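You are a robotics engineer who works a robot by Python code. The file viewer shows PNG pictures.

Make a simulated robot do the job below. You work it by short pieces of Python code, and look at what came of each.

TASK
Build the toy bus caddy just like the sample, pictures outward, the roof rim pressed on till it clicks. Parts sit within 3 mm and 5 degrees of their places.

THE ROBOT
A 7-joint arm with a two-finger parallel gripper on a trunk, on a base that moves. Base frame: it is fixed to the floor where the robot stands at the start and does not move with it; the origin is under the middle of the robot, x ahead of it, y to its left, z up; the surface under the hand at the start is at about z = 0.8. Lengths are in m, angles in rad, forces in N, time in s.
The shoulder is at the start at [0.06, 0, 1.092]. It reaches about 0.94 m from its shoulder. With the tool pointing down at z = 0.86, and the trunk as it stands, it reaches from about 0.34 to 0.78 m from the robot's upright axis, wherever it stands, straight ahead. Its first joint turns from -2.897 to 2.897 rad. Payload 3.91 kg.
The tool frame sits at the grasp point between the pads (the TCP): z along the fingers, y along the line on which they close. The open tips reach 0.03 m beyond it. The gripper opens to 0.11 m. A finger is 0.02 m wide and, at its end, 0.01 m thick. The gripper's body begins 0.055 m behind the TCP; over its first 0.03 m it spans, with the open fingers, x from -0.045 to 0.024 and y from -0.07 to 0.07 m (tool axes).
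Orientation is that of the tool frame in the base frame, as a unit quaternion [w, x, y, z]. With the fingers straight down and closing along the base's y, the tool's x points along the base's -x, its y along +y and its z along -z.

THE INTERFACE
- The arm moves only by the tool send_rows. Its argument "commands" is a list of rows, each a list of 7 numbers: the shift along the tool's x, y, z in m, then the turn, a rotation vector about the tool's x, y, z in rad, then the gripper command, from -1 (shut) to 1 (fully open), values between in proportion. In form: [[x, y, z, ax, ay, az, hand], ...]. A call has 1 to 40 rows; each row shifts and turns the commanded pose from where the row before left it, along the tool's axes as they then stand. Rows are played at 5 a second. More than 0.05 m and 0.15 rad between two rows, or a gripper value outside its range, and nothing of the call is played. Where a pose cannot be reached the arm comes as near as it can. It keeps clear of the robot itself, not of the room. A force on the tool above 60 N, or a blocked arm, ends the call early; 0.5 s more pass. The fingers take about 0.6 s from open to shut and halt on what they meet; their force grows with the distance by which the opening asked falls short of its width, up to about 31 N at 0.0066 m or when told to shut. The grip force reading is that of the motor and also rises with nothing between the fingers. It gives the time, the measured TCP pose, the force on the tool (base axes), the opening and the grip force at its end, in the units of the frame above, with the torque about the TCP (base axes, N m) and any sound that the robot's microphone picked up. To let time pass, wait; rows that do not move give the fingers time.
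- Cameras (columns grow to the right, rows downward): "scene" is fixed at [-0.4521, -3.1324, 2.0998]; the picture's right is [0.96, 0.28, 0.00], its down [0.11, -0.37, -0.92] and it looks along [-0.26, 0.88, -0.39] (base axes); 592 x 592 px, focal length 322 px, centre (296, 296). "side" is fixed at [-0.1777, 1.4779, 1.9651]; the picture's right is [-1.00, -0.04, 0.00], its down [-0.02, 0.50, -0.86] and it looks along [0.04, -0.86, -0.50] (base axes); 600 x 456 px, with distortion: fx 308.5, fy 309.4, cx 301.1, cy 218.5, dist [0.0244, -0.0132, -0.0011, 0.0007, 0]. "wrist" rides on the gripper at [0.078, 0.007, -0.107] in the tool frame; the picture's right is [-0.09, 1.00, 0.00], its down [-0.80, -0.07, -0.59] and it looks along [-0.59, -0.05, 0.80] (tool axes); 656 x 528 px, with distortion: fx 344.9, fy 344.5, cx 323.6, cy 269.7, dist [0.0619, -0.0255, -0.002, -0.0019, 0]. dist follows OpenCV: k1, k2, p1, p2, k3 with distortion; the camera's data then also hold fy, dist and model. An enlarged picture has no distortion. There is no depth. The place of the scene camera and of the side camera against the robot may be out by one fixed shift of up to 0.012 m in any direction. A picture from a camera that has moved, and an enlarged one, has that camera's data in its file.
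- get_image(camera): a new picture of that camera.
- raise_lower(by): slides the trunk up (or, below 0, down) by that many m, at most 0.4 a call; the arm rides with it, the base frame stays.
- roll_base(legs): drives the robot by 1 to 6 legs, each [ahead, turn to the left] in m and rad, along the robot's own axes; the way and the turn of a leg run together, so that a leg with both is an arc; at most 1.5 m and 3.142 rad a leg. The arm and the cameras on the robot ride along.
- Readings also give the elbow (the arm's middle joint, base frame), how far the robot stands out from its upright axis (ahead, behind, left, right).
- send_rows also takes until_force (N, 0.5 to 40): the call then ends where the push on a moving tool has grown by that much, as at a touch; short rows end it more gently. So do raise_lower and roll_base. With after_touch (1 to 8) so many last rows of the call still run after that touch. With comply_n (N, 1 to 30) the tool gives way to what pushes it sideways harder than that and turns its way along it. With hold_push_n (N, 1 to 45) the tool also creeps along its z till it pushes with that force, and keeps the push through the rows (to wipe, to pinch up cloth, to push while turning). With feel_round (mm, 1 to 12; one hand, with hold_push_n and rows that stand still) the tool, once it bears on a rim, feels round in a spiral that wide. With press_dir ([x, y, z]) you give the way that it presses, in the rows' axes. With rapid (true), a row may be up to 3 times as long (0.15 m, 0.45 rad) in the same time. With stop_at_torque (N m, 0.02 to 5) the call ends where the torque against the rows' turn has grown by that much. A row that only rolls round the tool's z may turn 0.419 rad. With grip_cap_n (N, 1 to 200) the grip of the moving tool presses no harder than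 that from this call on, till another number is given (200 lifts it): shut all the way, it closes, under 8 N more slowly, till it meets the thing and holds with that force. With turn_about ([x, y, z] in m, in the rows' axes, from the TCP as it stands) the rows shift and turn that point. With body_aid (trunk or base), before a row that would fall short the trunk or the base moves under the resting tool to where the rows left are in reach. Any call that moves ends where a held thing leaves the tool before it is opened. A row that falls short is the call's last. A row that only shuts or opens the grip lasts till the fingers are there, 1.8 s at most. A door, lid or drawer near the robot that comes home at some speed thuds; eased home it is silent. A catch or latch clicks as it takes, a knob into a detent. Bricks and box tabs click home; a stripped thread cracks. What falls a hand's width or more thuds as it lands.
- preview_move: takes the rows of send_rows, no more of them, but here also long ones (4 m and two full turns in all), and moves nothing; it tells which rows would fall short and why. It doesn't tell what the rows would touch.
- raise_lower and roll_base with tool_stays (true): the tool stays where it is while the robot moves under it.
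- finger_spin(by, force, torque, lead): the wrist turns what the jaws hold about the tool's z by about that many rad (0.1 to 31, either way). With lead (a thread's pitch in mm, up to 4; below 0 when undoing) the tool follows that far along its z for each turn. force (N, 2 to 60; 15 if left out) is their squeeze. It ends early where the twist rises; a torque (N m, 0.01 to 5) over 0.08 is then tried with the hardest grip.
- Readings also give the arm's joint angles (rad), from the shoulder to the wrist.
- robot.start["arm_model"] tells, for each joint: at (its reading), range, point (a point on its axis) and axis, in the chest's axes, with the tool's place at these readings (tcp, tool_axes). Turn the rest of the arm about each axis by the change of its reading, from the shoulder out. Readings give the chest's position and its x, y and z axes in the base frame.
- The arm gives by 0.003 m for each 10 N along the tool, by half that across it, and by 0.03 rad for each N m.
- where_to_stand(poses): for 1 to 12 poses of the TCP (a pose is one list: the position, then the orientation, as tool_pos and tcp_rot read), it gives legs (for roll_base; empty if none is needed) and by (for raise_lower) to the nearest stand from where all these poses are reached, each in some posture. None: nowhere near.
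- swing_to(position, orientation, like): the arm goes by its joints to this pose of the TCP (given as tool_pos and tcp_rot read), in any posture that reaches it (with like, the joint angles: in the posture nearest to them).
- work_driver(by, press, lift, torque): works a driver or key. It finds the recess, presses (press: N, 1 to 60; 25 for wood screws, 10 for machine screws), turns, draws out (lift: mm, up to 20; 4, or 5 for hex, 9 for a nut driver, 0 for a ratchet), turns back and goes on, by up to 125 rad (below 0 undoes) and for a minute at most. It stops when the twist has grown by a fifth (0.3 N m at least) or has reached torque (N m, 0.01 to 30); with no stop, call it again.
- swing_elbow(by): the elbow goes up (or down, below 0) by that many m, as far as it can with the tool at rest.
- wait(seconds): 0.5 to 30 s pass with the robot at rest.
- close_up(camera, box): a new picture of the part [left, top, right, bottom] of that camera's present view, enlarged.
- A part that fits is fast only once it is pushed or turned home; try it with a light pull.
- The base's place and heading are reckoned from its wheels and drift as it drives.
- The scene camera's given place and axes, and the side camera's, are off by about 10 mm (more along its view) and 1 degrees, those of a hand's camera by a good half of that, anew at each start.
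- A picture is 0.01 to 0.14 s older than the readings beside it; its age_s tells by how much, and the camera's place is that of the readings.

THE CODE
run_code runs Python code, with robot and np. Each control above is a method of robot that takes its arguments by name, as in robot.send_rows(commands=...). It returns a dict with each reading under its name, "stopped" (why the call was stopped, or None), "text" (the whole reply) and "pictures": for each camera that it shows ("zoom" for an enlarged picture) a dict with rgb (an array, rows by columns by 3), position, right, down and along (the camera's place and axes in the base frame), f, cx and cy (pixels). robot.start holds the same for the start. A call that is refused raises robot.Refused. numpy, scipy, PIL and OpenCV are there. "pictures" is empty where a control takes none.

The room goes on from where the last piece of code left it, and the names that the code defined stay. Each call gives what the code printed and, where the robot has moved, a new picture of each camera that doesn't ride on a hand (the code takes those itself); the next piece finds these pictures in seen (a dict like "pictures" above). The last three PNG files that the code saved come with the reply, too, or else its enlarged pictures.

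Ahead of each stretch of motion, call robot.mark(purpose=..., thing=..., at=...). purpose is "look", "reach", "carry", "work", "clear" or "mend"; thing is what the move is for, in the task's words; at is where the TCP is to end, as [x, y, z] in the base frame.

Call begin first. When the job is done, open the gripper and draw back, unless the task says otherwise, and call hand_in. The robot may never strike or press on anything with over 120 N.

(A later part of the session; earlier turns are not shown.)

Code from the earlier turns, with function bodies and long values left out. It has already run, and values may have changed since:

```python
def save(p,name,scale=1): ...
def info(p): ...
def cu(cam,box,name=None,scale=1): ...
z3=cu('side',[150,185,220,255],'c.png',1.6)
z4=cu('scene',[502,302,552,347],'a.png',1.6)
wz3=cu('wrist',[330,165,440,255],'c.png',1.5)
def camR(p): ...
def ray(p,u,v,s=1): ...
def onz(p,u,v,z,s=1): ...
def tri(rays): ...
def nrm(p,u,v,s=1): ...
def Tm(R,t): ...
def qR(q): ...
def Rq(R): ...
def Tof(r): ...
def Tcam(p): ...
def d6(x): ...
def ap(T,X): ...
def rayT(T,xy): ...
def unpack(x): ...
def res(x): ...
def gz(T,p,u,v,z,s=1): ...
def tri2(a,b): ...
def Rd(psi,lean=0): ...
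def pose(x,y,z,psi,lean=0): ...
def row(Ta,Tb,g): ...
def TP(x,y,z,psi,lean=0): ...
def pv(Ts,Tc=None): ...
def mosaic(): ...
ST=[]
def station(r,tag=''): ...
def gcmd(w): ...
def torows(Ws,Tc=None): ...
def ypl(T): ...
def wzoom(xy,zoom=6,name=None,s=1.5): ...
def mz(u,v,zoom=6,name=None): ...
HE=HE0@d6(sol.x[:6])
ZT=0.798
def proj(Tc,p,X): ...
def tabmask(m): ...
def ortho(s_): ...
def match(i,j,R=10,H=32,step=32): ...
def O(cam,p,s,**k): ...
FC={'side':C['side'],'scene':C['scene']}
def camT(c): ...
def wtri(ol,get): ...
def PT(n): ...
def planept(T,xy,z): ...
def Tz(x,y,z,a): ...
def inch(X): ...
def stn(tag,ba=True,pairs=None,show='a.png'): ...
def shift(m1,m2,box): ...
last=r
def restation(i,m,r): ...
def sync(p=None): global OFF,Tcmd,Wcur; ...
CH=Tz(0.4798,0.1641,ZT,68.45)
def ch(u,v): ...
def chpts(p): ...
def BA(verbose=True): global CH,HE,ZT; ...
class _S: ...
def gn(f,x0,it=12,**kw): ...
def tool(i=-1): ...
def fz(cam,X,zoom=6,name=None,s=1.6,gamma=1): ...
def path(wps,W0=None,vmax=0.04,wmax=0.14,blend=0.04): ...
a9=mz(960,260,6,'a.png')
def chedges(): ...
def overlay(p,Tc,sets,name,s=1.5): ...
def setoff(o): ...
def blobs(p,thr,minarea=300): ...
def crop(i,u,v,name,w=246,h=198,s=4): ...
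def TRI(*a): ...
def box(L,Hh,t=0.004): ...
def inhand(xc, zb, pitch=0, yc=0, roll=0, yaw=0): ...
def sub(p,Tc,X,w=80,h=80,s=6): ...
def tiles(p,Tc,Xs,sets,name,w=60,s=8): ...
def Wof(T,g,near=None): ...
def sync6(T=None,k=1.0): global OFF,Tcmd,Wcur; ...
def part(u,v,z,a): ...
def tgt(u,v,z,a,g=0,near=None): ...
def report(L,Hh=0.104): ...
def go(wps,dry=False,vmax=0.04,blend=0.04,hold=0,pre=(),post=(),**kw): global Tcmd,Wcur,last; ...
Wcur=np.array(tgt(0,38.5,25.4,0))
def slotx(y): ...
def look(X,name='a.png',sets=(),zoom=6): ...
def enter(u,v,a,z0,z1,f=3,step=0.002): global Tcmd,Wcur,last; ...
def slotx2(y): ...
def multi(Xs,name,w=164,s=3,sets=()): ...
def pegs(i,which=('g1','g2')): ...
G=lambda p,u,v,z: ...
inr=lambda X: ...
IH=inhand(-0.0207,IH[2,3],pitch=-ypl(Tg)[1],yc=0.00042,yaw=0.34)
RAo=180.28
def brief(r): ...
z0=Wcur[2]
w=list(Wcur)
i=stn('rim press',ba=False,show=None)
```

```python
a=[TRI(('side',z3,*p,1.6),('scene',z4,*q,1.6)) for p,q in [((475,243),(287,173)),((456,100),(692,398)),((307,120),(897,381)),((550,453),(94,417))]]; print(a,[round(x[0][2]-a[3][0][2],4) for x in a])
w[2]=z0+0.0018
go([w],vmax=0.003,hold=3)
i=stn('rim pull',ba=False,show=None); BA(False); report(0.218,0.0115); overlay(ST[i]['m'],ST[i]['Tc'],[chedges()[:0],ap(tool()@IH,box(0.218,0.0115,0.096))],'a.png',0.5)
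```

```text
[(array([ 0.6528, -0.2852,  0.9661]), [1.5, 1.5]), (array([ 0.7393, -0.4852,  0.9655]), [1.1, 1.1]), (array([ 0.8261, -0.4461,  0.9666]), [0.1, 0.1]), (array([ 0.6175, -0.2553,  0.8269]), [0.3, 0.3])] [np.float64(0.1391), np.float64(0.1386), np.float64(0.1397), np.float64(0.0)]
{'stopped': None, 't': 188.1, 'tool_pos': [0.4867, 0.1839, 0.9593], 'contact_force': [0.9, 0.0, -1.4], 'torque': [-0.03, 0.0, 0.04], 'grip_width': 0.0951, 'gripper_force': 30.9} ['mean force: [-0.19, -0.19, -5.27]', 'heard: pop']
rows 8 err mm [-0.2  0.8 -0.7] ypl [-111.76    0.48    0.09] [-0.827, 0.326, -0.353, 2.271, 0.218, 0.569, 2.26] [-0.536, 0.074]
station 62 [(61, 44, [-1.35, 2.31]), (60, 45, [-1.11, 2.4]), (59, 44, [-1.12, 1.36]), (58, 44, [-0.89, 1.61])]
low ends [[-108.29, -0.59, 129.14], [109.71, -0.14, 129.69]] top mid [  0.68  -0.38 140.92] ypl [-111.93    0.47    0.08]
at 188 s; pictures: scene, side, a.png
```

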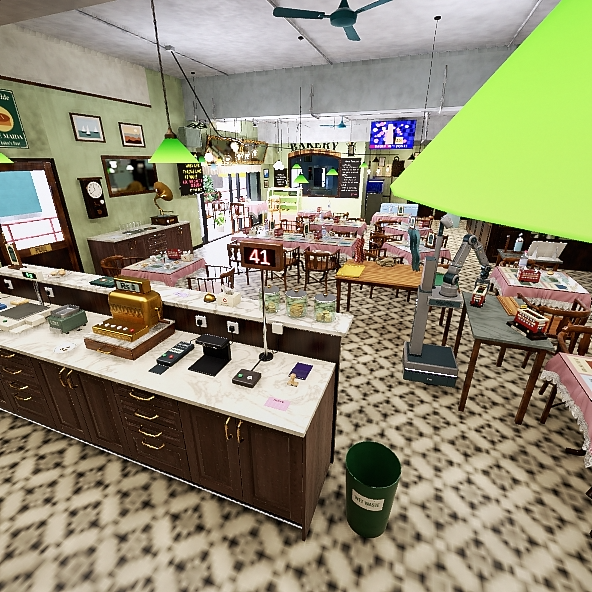

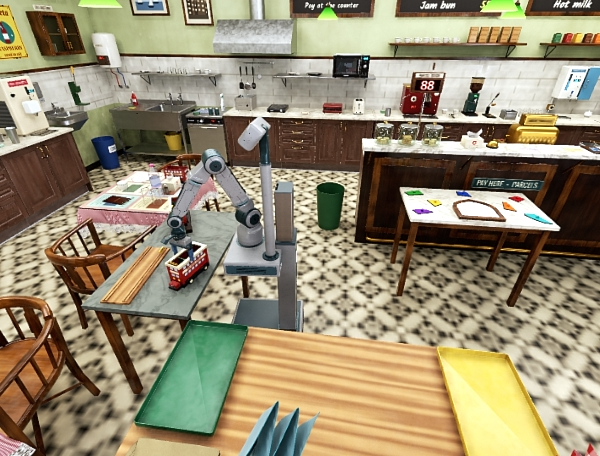

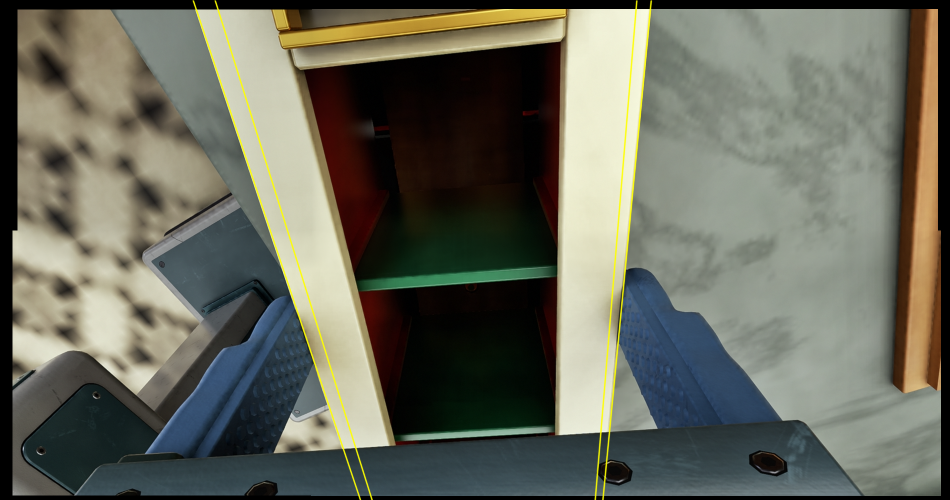

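```python
robot.mark(purpose='mend',thing='roof rim',at=tgt(0,0,126,180)[:3])
sync(np.r_[Wcur[:2],tool()[2,3]])
go([tgt(-0.1,0,143,RAo,g=0.08)],vmax=0.008)
go([tgt(-0.1,0,132.2,RAo,g=0.08)],vmax=0.004,hold=1,until_force=3)
i=stn('rim above4',ba=False,show=None); BA(False); report(0.218,0.0115); overlay(ST[i]['m'],ST[i]['Tc'],[chedges()[:0],ap(tool()@IH,box(0.218,0.0115,0.096))],'a.png',0.7)
print(shift(ST[59]['m'],ST[i]['m'],[560,20,1160,140]))
s60=fz('side',[0.48,0.16,0.93],8,'b.png'); overlay(s60,FC['side'],[chedges()],'b.png',1.6)
```

```text
OFF mm [-0.7035 -0.9402 -1.9611]
{'stopped': None, 't': 189.2, 'tool_pos': [0.4867, 0.1836, 0.975], 'contact_force': [0.7, -0.1, -1.3], 'torque': [0.0, 0.01, -0.04], 'grip_width': 0.0951, 'gripper_force': 30.2} []
rows 4 err mm [-0.1  0.5  0.7] ypl [-111.76    0.48    0.09] [-0.843, 0.293, -0.368, 2.264, 0.192, 0.607, 2.285] [-0.536, 0.074]
{'stopped': None, 't': 190.6, 'tool_pos': [0.4881, 0.1843, 0.9623], 'contact_force': [1.2, -0.2, -1.1], 'torque': [-0.01, 0.0, -0.04], 'grip_width': 0.0951, 'gripper_force': 30.4} []
rows 6 err mm [ 1.3  1.2 -1.2] ypl [-111.86    0.32    0.06] [-0.831, 0.323, -0.356, 2.267, 0.213, 0.578, 2.264] [-0.536, 0.074]
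station 63 [(59, 42, [0.2, 0.67]), (61, 42, [-0.05, 1.61]), (60, 43, [0.22, 1.69]), (58, 42, [0.44, 0.89])]
low ends [[-108.07, -0.96, 131.5], [109.93, -0.46, 131.52]] top mid [  0.93  -0.73 143.01] ypl [-111.91    0.33    0.08]
((-0.32965231654787885, 0.08502783263464408), 0.5957415836387211)
at 191 s; pictures: scene, side, a.png, b.png
```

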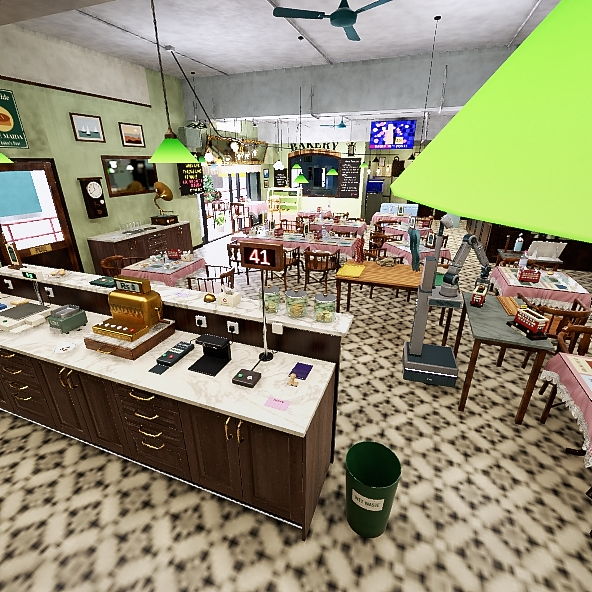

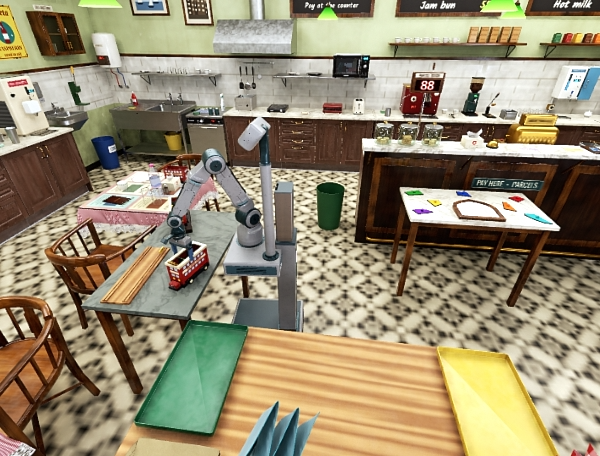

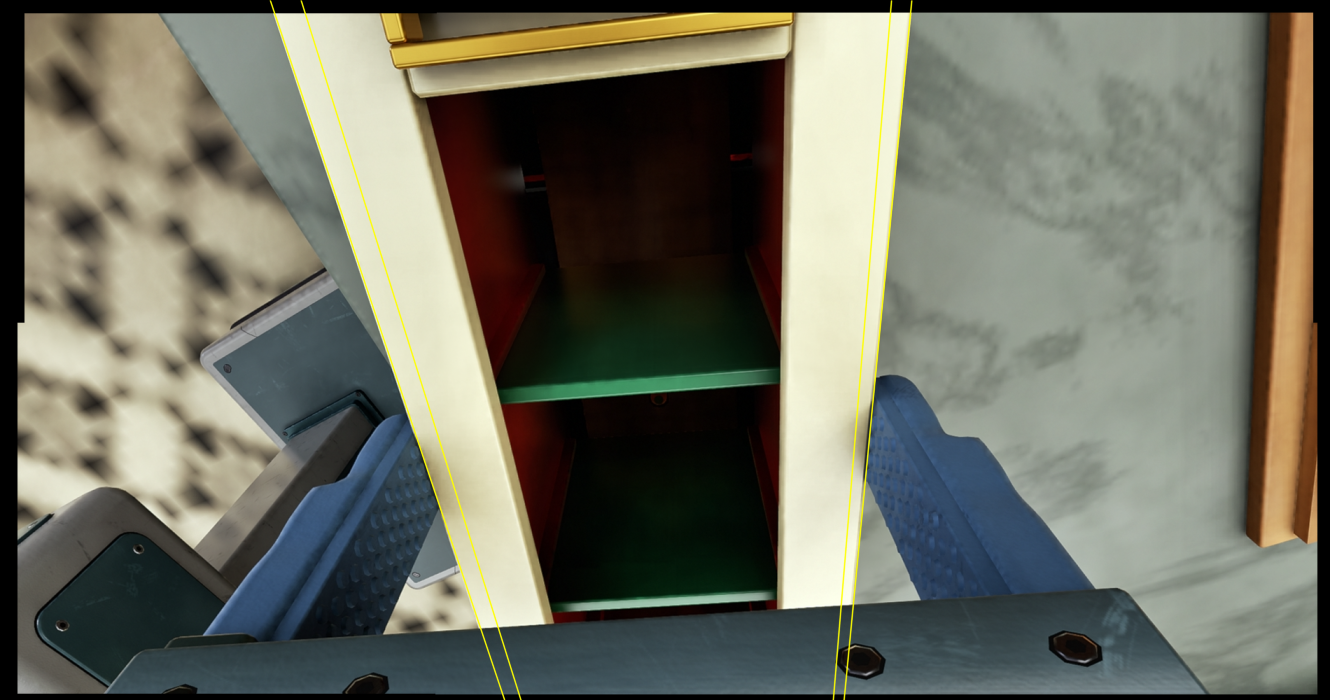

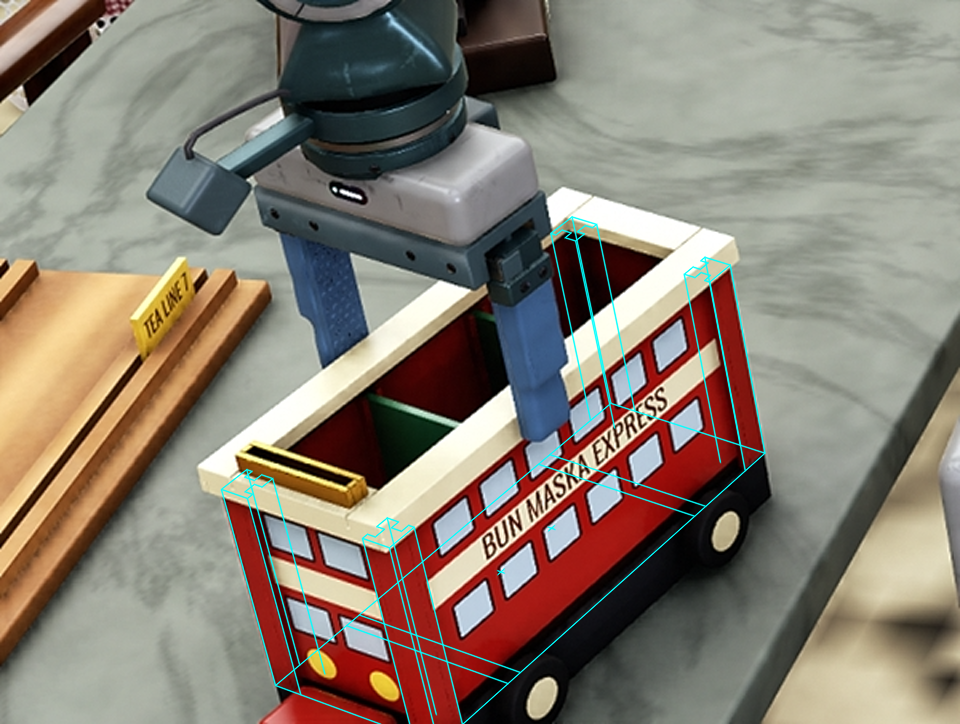

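```python
sync(Wcur[:3]+(tool()[:3,3]-Wcur[:3])*0.5)
robot.mark(purpose='work',thing='roof rim',at=tgt(0,0,126,180)[:3])
enter(-0.1,0,RAo,131.9,122.5,f=6,step=0.0015)
i=stn('rim touch2',ba=False,show=None); BA(False); report(0.218,0.0115); overlay(ST[i]['m'],ST[i]['Tc'],[chedges()[:0],ap(tool()@IH,box(0.218,0.0115,0.096))],'a.png',0.5)
```

```text
OFF mm [-0.1333 -0.6053 -2.3203]
{'stopped': "stopped in row 8: the force on the tool changed by as much as was asked; the commanded pose now lies on the row's line, as far along as the tool got", 't': 192.9, 'tool_pos': [0.4881, 0.1823, 0.957], 'contact_force': [0.8, -0.2, -1.1], 'torque': [-0.06, 0.11, 0.06], 'grip_width': 0.0951, 'gripper_force': 31.3} ['heard: snap']
station 64 [(61, 44, [0.92, -0.22]), (63, 42, [0.96, -1.81]), (60, 44, [1.18, -0.12]), (59, 44, [1.16, -1.14])]
low ends [[-108.88, -0.49, 126.07], [109.12, 0.11, 125.87]] top mid [  0.13  -0.19 137.47] ypl [-111.89    0.27    0.01]
at 193 s; pictures: scene, side, a.png
```

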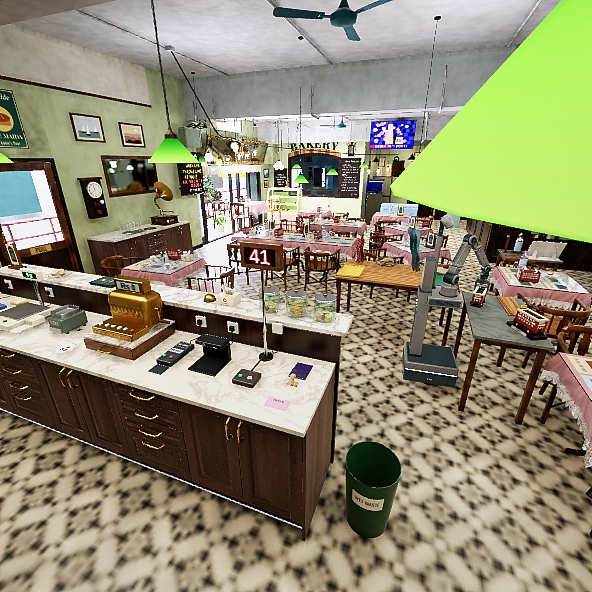

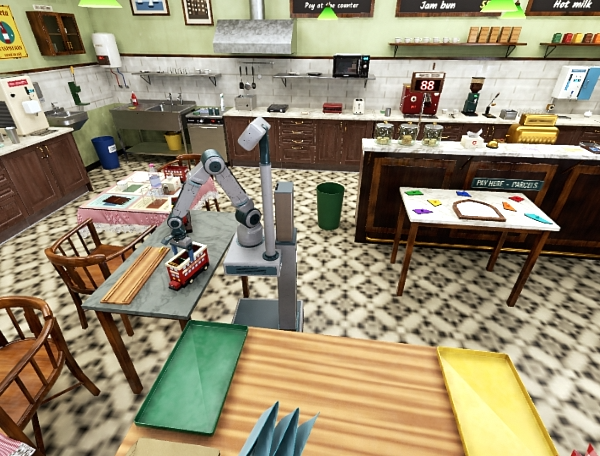

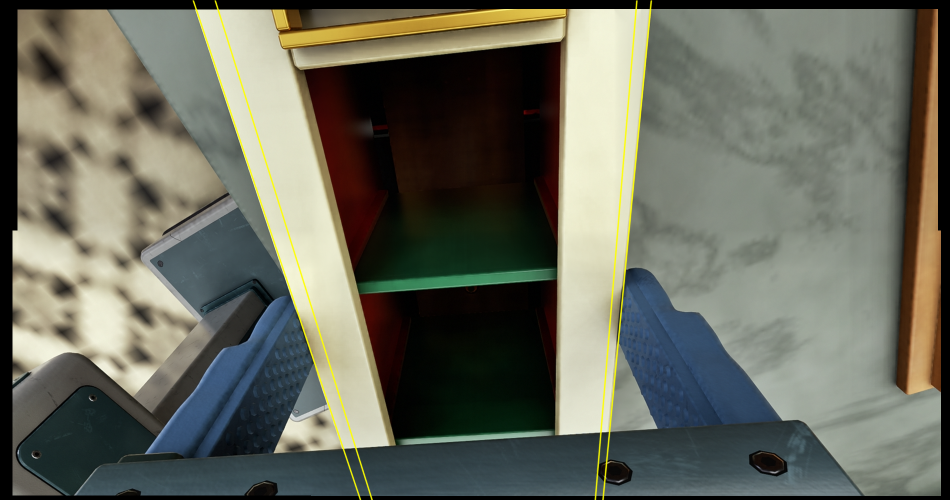

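```python
w=list(Wcur); w[2]-=0.010
go([w],vmax=0.002,until_force=20)
i=stn('rim press2',ba=False,show=None); BA(False); report(0.218,0.0115); overlay(ST[i]['m'],ST[i]['Tc'],[chedges()[:0],ap(tool()@IH,box(0.218,0.0115,0.096))],'a.png',0.5)
```

```text
{'stopped': "stopped in row 7: the force on the tool changed by as much as was asked; the commanded pose now lies on the row's line, as far along as the tool got", 't': 194.7, 'tool_pos': [0.4881, 0.1823, 0.9569], 'contact_force': [-0.1, -0.3, -0.2], 'torque': [-0.1, -0.11, -0.08], 'grip_width': 0.0951, 'gripper_force': 31.1} []
rows 7 err mm [ 1.3 -0.9  9.9] ypl [-111.92    0.35   -0.1 ] [-0.826, 0.333, -0.351, 2.274, 0.223, 0.56, 2.255] [-0.537, 0.073]
station 65 [(64, 46, [0.12, -0.27]), (61, 44, [1.04, -0.47]), (63, 42, [1.09, -2.06]), (60, 45, [1.31, -0.36])]
low ends [[-108.78, -0.38, 125.65], [109.22, 0.14, 125.78]] top mid [  0.21  -0.11 137.22] ypl [-111.91    0.36   -0.04]
at 195 s; pictures: scene, side, a.png
```

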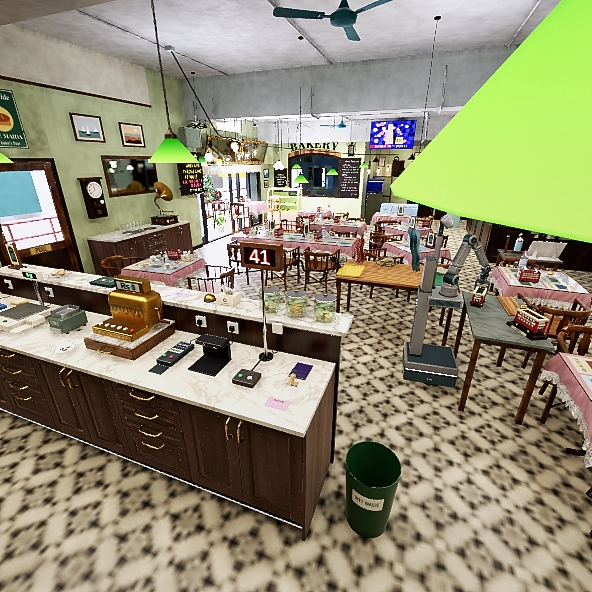

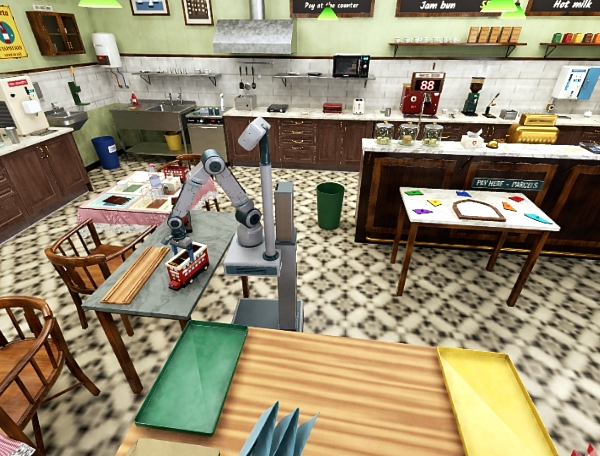

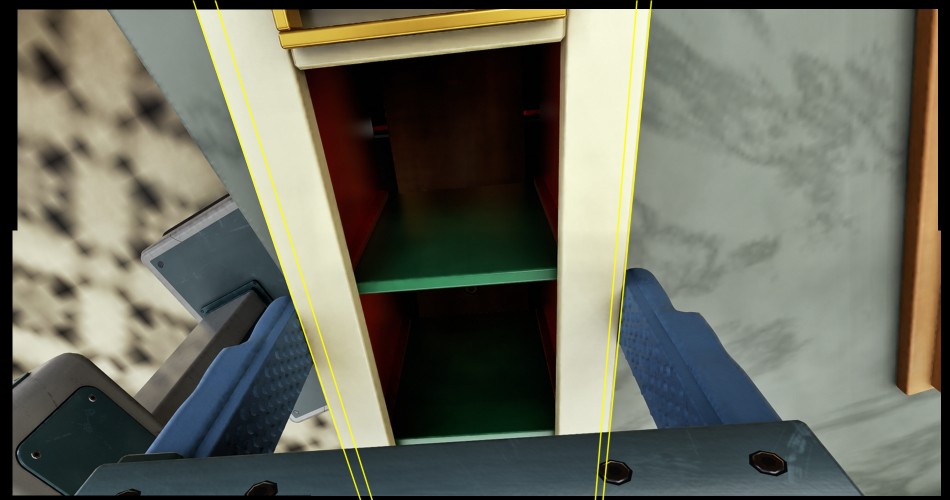

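```python
last=robot.send_rows(commands=[[0,0,-0.00015,0,0,0,gcmd(0.08)]]*10,until_force=2.5); brief(last)
i=stn('rim pull2',ba=False,show=None); BA(False); report(0.218,0.0115); overlay(ST[i]['m'],ST[i]['Tc'],[chedges()[:0],ap(tool()@IH,box(0.218,0.0115,0.096))],'a.png',0.5)
```

```text
{'stopped': "stopped in row 2: the force on the tool changed by as much as was asked; the commanded pose now lies on the row's line, as far along as the tool got", 't': 195.7, 'tool_pos': [0.488, 0.1823, 0.9569], 'contact_force': [1.6, -0.3, 0.5], 'torque': [0.1, 0.0, 0.01], 'grip_width': 0.0951, 'gripper_force': 30.7} []
station 66 [(65, 45, [-0.12, 0.04]), (64, 47, [-0.0, -0.22]), (61, 44, [0.92, -0.43]), (60, 45, [1.18, -0.32])]
low ends [[-108.83, -0.43, 125.64], [109.17, 0.12, 125.76]] top mid [  0.16  -0.15 137.2 ] ypl [-111.9     0.35   -0.04]
at 196 s; pictures: scene, side, a.png
```

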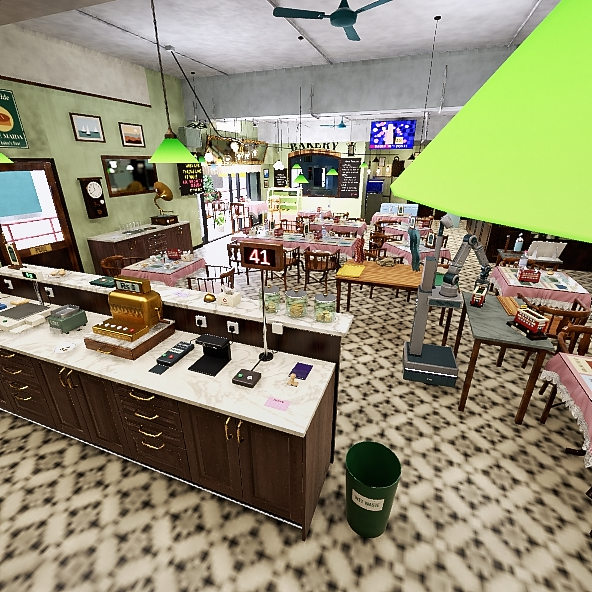

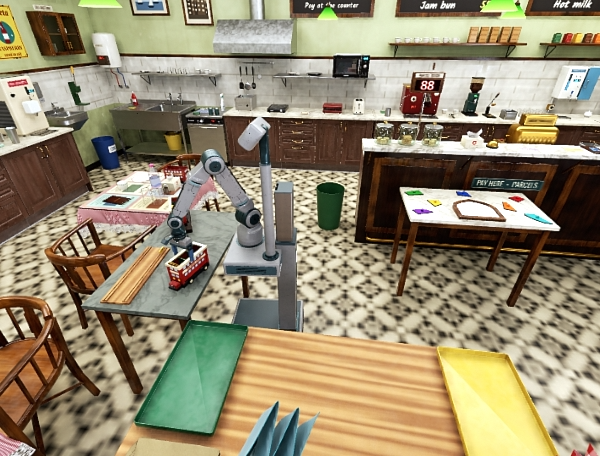

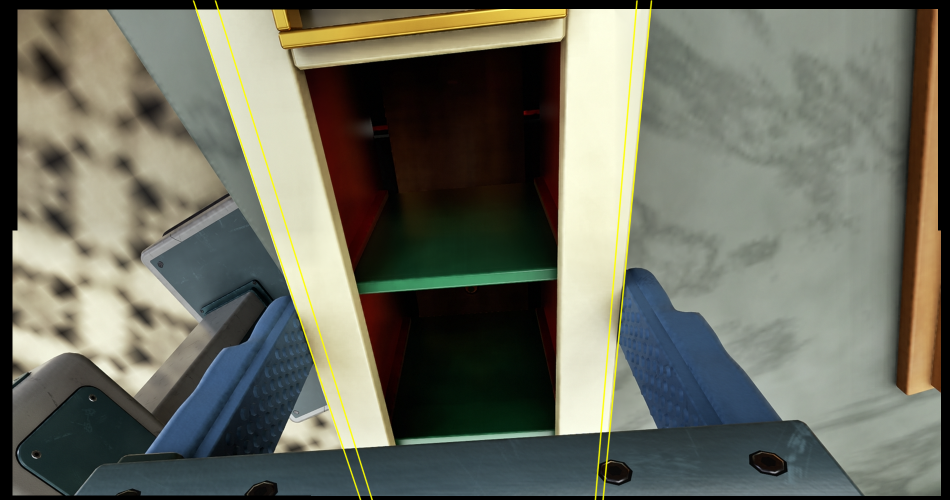

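```python
sync(Wcur[:3]+(tool()[:3,3]-Wcur[:3])*np.array([0.5,0.5,1]))
robot.mark(purpose='clear',thing='roof rim',at=ch(35,-3)+[1.005])
go([ch(21,0)+[0.98,Wcur[3],0.1,0.11],ch(38,-5)+[1.008,Wcur[3],0,0.11]],pre=[0.108,0.11],vmax=0.03,blend=0.01)
i=stn('after rim',ba=False,show=None); BA(False); i67=i; overlay(ST[i]['m'],ST[i]['Tc'],[],'a.png',0.7)
h67=multi([ap(CH,[0.0995,v,0.146]) for v in(0.026,-0.026)],'b.png',w=246,s=2)
print('holder top',TRI((0,wz3,569,284,1.5),(4,ST[4]['m'],381,77,0.7)),TRI((0,wz3,426,643,1.5),(4,ST[4]['m'],36,49,0.7)))
print('sign top',TRI((9,a9,413,324,1.5),(10,ST[10]['m'],1153,405,0.7)),TRI((9,a9,820,686,1.5),(10,ST[10]['m'],1280,524,0.7)))
S4=[gz(ST[9]['Tc'],a9,u,v,0.8412,1.5) for u,v in [(413,324),(380,364),(853,647),(820,686)]]; print(S4,np.mean(S4,0))
```

```text
OFF mm [ 0.0139 -0.5553 -2.1858]
{'stopped': None, 't': 197.6, 'tool_pos': [0.4989, 0.1981, 1.0082], 'contact_force': [0.6, -0.7, -0.5], 'torque': [0.01, -0.02, 0.0], 'grip_width': 0.1082, 'gripper_force': 0.1} []
rows 7 err mm [0.5 0.7 0.2] ypl [-111.92   -0.03   -0.25] [-0.885, 0.258, -0.389, 2.18, 0.14, 0.724, 2.356] [-0.536, 0.074]
station 67 [(2, 40, [0.66, -0.03]), (5, 29, [0.58, -0.26]), (1, 32, [0.65, -0.06]), (21, 42, [0.56, 0.98])]
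holder top (array([ 0.5462, -0.0992,  0.8214]), [0.6, 0.6]) (array([ 0.6006, -0.1179,  0.8213]), [0.0, 0.0])
sign top (array([ 0.7118, -0.0324,  0.8408]), [0.2, 0.2]) (array([0.7176, 0.0171, 0.8412]), [0.0, 0.0])
[array([ 0.712 , -0.0326,  0.8412]), array([ 0.7155, -0.0328,  0.8412]), array([0.7139, 0.017 , 0.8412]), array([0.7176, 0.017 , 0.8412])] [ 0.7147 -0.0079  0.8412]
at 198 s; pictures: scene, side, a.png, b.png
```

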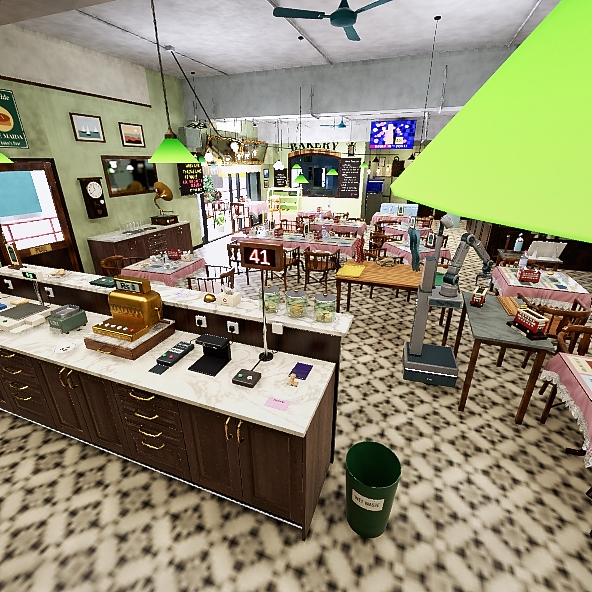

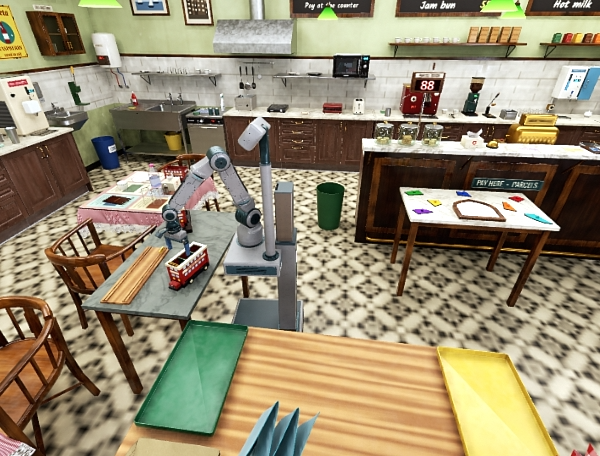

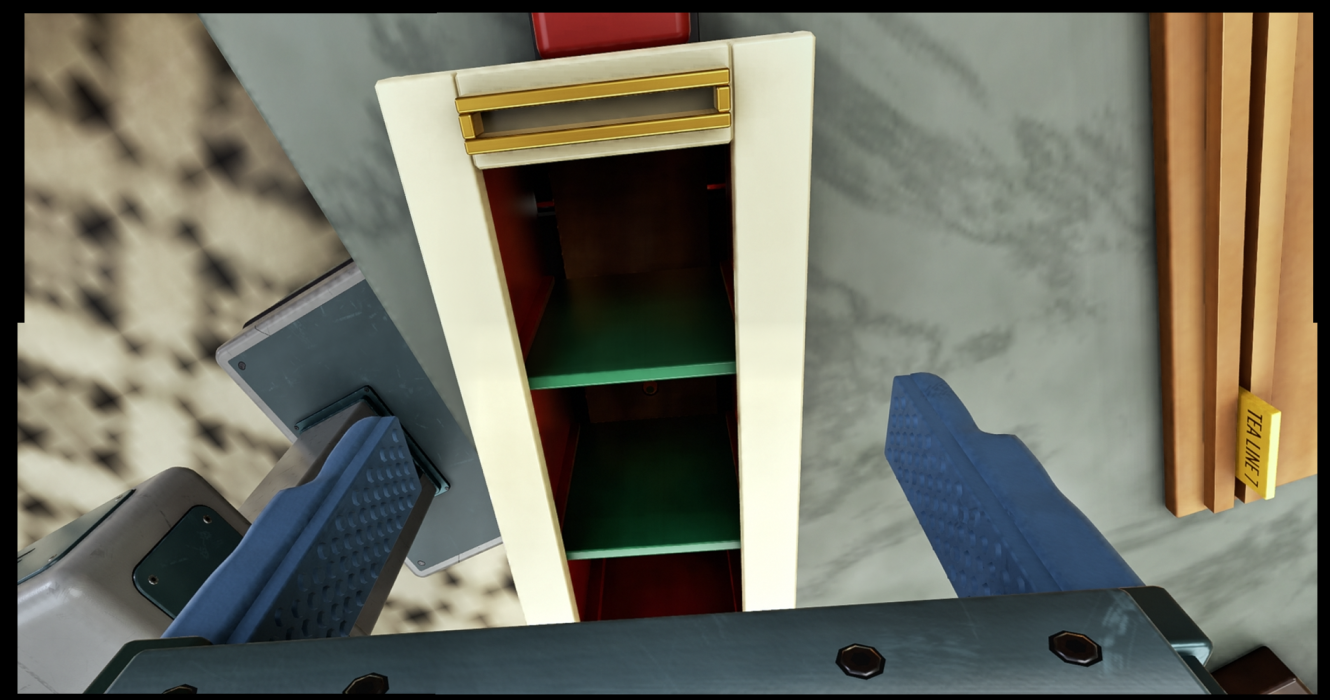

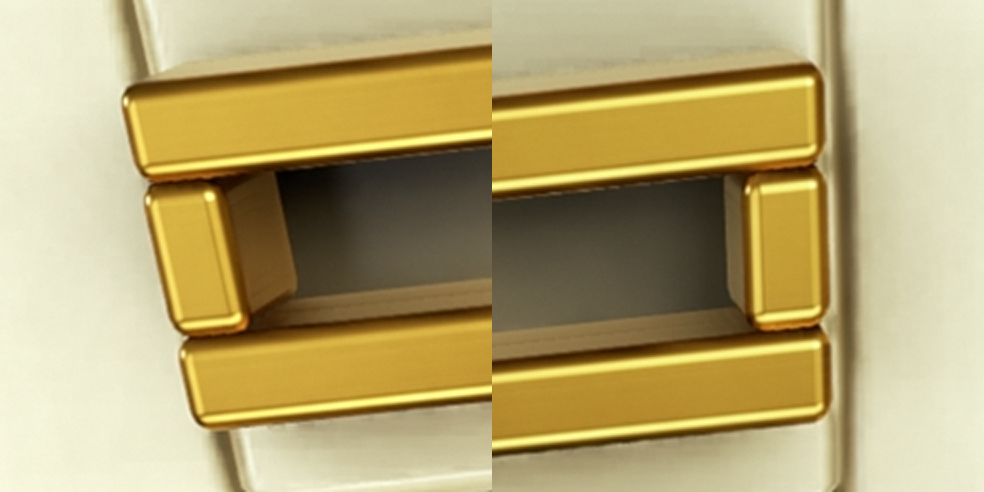

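```python
Hc=[inch(gz(ST[i67]['Tc'],p,u,v,ZT+0.1476)) for p,(u,v) in zip([h67[0]]*2+[h67[1]]*2,[(222,178),(251,332),(742,171),(752,333)])]; print(np.round(Hc,2))
SP=tuple(np.mean(Hc,0)[:2]); dd=(Hc[2]+Hc[3]-Hc[0]-Hc[1]); SA=np.degrees(np.arctan2(dd[1],dd[0])); print(SP,SA)
ys=-0.0079; xs=0.7148
sync(Wcur[:3]+(tool()[:3,3]-Wcur[:3])*0.3)
robot.mark(purpose='reach',thing='route sign',at=[xs,ys,0.856])
go([[0.68,0.025,0.985,-95,0,0.035],[xs,ys,0.92,-92.04,0,0.03],[xs+0.0003,ys,0.8565,-92.04,0,0.028]],post=[0.016,0.006,0,0,0])
i=stn('grip sign',ba=False,show='c.png'); BA(False); Tg=tool(); print(Tg[:3,3],ypl(Tg))
assert 0.0025<last['grip_width']<0.004
IH=inhand(ys-Tg[1,3],Tg[2,3]-0.8112,pitch=-ypl(Tg)[1],yc=0.0001)
w=tgt(*SP,159,SA,near=-21)
robot.mark(purpose='carry',thing='route sign',at=tgt(*SP,137.4,SA)[:3])
x,y=Wcur[:2]
go([[x,y,0.91,-92.04,0,0],[x-0.04,y+0.05,1.025,-80,0,0],w[:2]+[1.034]+w[3:],w],hold=1)
i=stn('sign above',ba=False,show=None); BA(False); report(0.05,0.03); overlay(ST[i]['m'],ST[i]['Tc'],[chedges(),ap(tool()@IH,box(0.05,0.03))],'a.png',0.7)
a69=mz(635,350,6,'b.png')
```

```text
[[101.77  25.97 147.6 ]
 [ 97.    26.12 147.6 ]
 [101.9  -26.1  147.6 ]
 [ 97.03 -26.26 147.6 ]]
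(np.float64(99.42420471109602), np.float64(-0.06636540093819754)) -89.91543891695113
OFF mm [ 0.0351 -0.4177 -1.9704]
{'stopped': None, 't': 201.8, 'tool_pos': [0.7138, -0.0069, 0.8578], 'contact_force': [-0.4, -0.9, -0.2], 'torque': [-0.01, -0.01, 0.0], 'grip_width': 0.0032, 'gripper_force': 31.0} ['mean force: [-0.11, -0.08, 0.18]']
rows 18 err mm [-1.3  1.   1.3] ypl [-92.43   0.17  -0.32] [-0.169, 0.852, -0.26, 1.66, 0.323, 0.667, 1.351] [-0.536, 0.074]
station 68 [(2, 12, [-0.71, 0.41]), (1, 11, [-0.73, 0.45]), (40, 13, [-1.8, 0.63]), (28, 14, [-0.64, 0.92])]
[ 0.7143 -0.0078  0.8574] [-92.4128   0.146   -0.3156]
{'stopped': None, 't': 205.2, 'tool_pos': [0.5176, 0.2561, 1.0051], 'contact_force': [1.0, -0.1, 0.3], 'torque': [0.01, 0.06, -0.03], 'grip_width': 0.0032, 'gripper_force': 31.1} []
rows 16 err mm [ 1.1 -0.1  0.1] ypl [-21.68   0.27  -0.18] [-0.627, 0.346, 0.002, 2.028, 0.005, 0.77, 1.0] [-0.536, 0.074]
station 69 [(30, 76, [0.66, 0.24]), (28, 77, [2.06, 0.42]), (29, 75, [1.33, 1.47]), (48, 62, [1.99, -0.57])]
low ends [[99.34, -24.91, 159.33], [99.21, 25.09, 159.39]] top mid [ 99.24   0.05 189.36] ypl [-21.56   0.21  -0.07]
at 205 s; pictures: scene, side, c.png, a.png, b.png
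```

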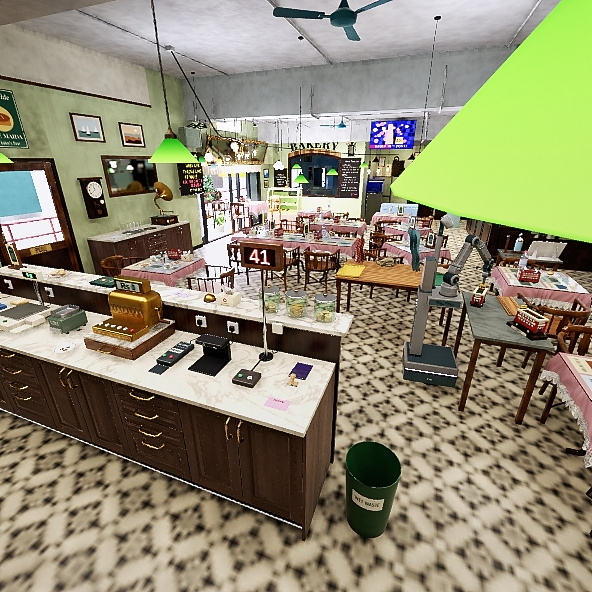

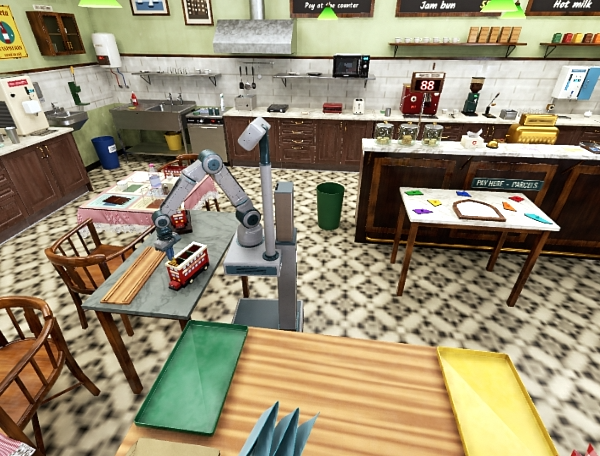

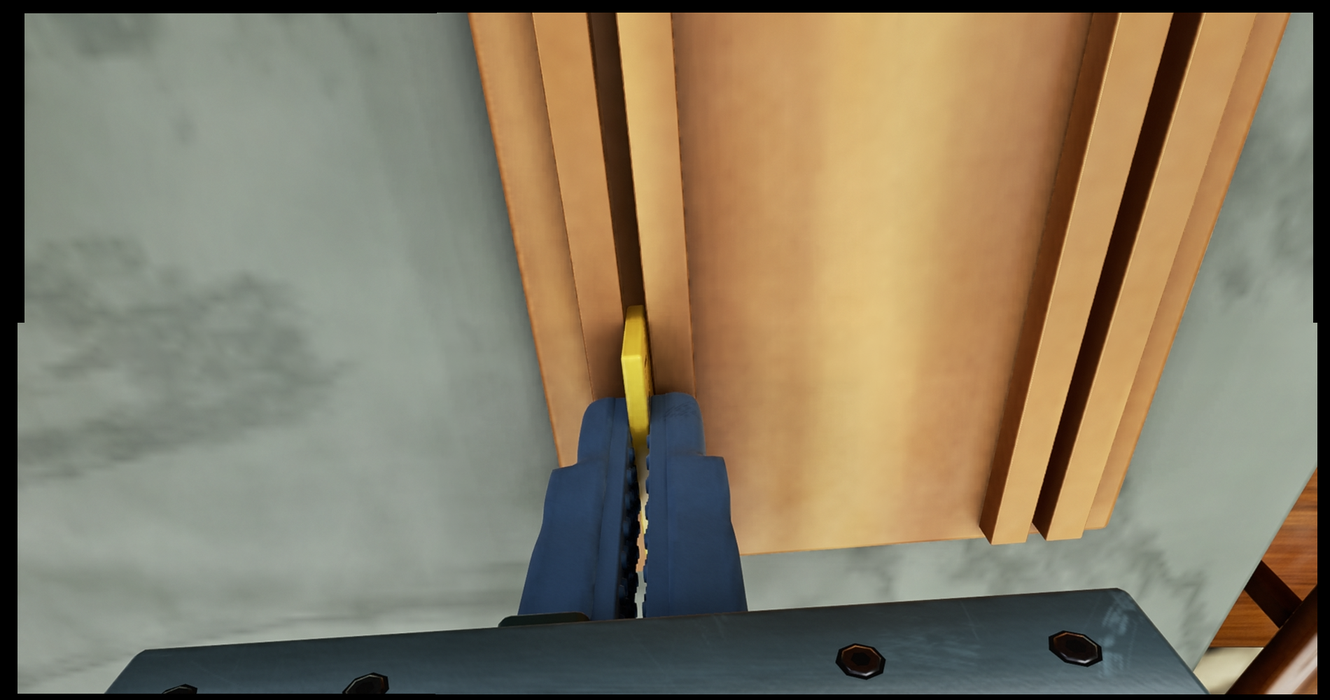

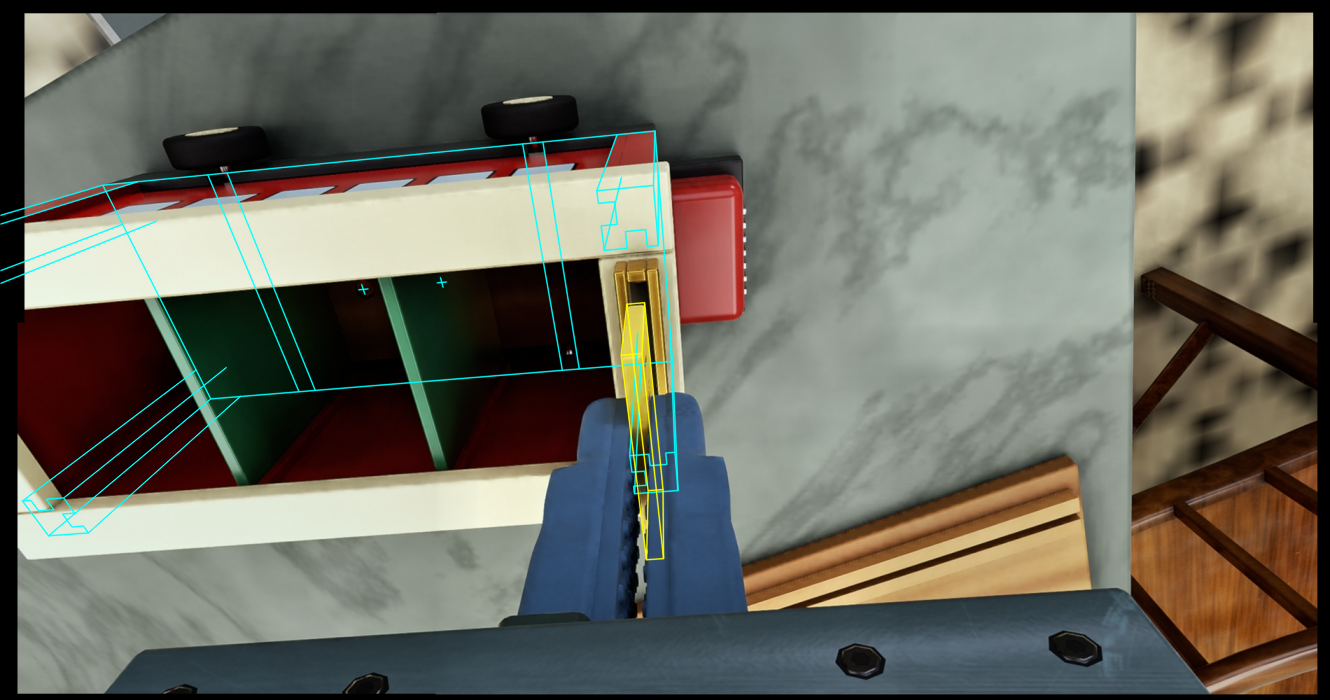

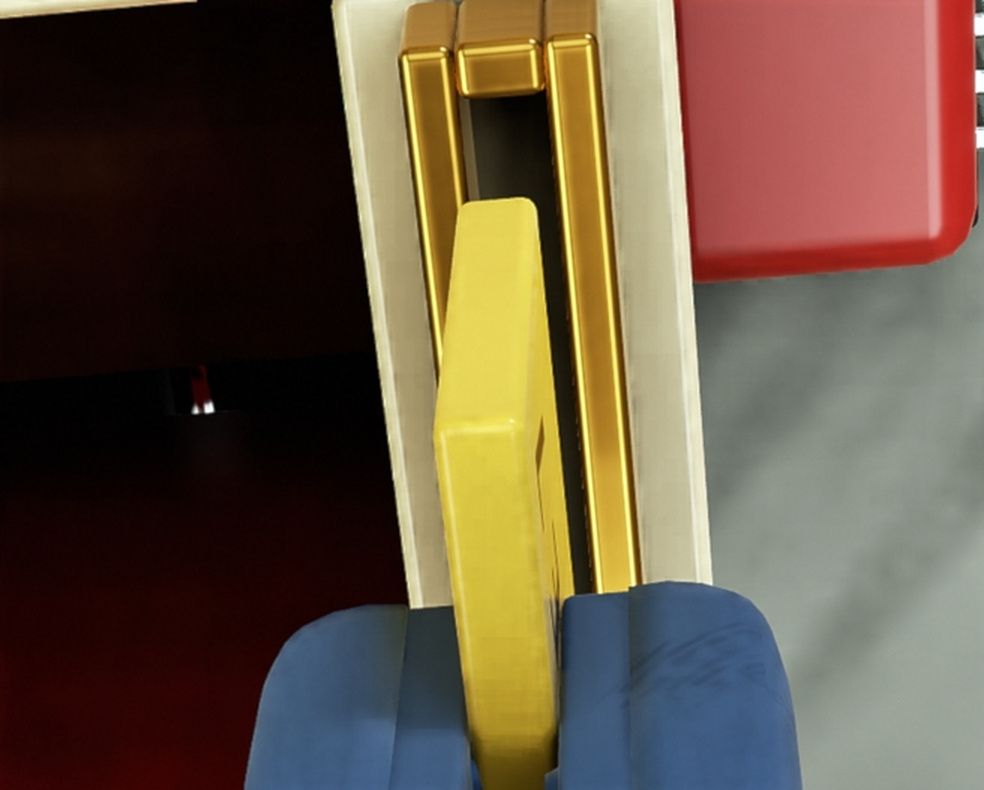

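```python
zb=IH[2,3]; G=lambda p,u,v,z: (gz(HE,p,u,v,z,1.5)*1000).round(2)
print(zb,G(a69,458,203,zb),G(a69,535,196,zb),G(a69,575,590,zb),G(a69,432,432,zb-0.03),G(a69,523,425,zb-0.03))
print('slot',[inch(gz(ST[69]['Tc'],a69,u,v,ZT+0.1476,1.5)).round(2) for u,v in [(459,100),(549,93),(594,580)]])
IH[0,3]=(G(a69,458,203,zb)[0]+G(a69,535,196,zb)[0])/2000-0.025; report(0.05,0.03)
sync(Wcur[:3]+(tool()[:3,3]-Wcur[:3])*0.3)
go([tgt(*SP,149.6,SA)],vmax=0.004,hold=1,until_force=3)
i=stn('sign above2',ba=False,show=None); BA(False); report(0.05,0.03)
a70=look(ap(tool()@IH,[-0.02,0,0]))
```

```text
0.04624949582510163 [24.42 -1.92 46.25] [24.43  2.03 46.25] [ 2.66  2.09 46.25] [24.41 -1.96 16.25] [24.38  2.   16.25]
slot [array([ 97.01,  26.27, 147.6 ]), array([101.88,  26.23, 147.6 ]), array([101.9 ,  -2.02, 147.6 ])]
low ends [[99.34, -25.4, 159.33], [99.21, 24.6, 159.39]] top mid [ 99.24  -0.44 189.36] ypl [-21.56   0.21  -0.07]
OFF mm [-0.0069 -0.4633 -1.8601]
{'stopped': None, 't': 206.4, 'tool_pos': [0.5155, 0.2556, 0.9968], 'contact_force': [0.0, -0.9, -0.8], 'torque': [0.0, 0.0, 0.02], 'grip_width': 0.0032, 'gripper_force': 31.2} []
rows 5 err mm [-0.6 -0.8  1.2] ypl [-21.68   0.27  -0.18] [-0.628, 0.36, 0.002, 2.037, 0.005, 0.745, 1.004] [-0.536, 0.074]
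station 70 [(69, 72, [-1.88, -0.86]), (30, 70, [-1.16, -0.66]), (29, 71, [-0.5, 0.58]), (28, 72, [0.2, -0.5])]
low ends [[99.26, -24.7, 151.1], [99.18, 25.3, 151.11]] top mid [ 99.15   0.29 181.1 ] ypl [-21.61   0.15  -0.14]
at 206 s; pictures: scene, side, a.png
```

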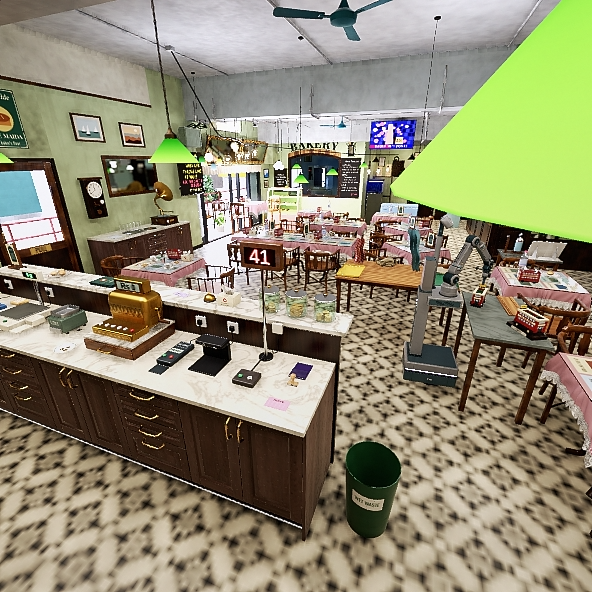

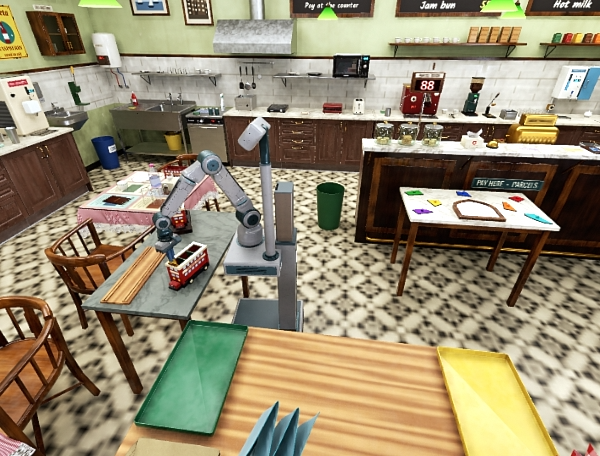

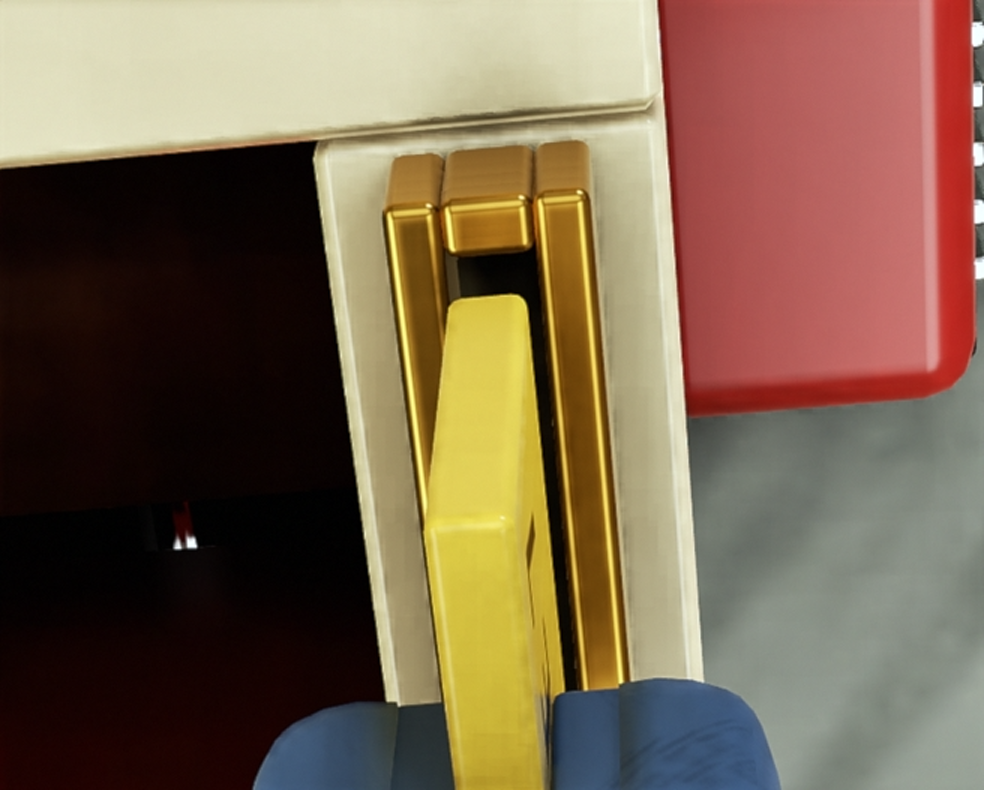

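```python
go([tgt(SP[0]+0.05,SP[1],135,SA)],vmax=0.002,until_force=3.5)
i=stn('sign in',ba=False,show=None); BA(False); report(0.05,0.03)
a70=look(ap(tool()@IH,[-0.02,0,0.01])); s71=fz('side',[0.48,0.2,0.93],8,'b.png')
```

```text
{'stopped': "stopped in row 9: the force on the tool changed by as much as was asked; the commanded pose now lies on the row's line, as far along as the tool got", 't': 208.8, 'tool_pos': [0.5171, 0.2565, 0.9847], 'contact_force': [-0.1, -0.4, 0.6], 'torque': [-0.01, -0.04, -0.01], 'grip_width': 0.0032, 'gripper_force': 30.8} []
rows 9 err mm [1.  0.  3.7] ypl [-21.68   0.27  -0.18] [-0.628, 0.384, 0.002, 2.044, 0.005, 0.714, 1.002] [-0.536, 0.074]
station 71 [(69, 72, [-0.67, 0.01]), (70, 71, [1.18, 0.86]), (30, 71, [0.01, 0.23]), (29, 71, [0.7, 1.45])]
low ends [[99.77, -25.39, 138.31], [99.67, 24.61, 138.33]] top mid [ 99.66  -0.39 168.32] ypl [-21.61   0.16  -0.12]
at 209 s; pictures: scene, side, a.png, b.png
```

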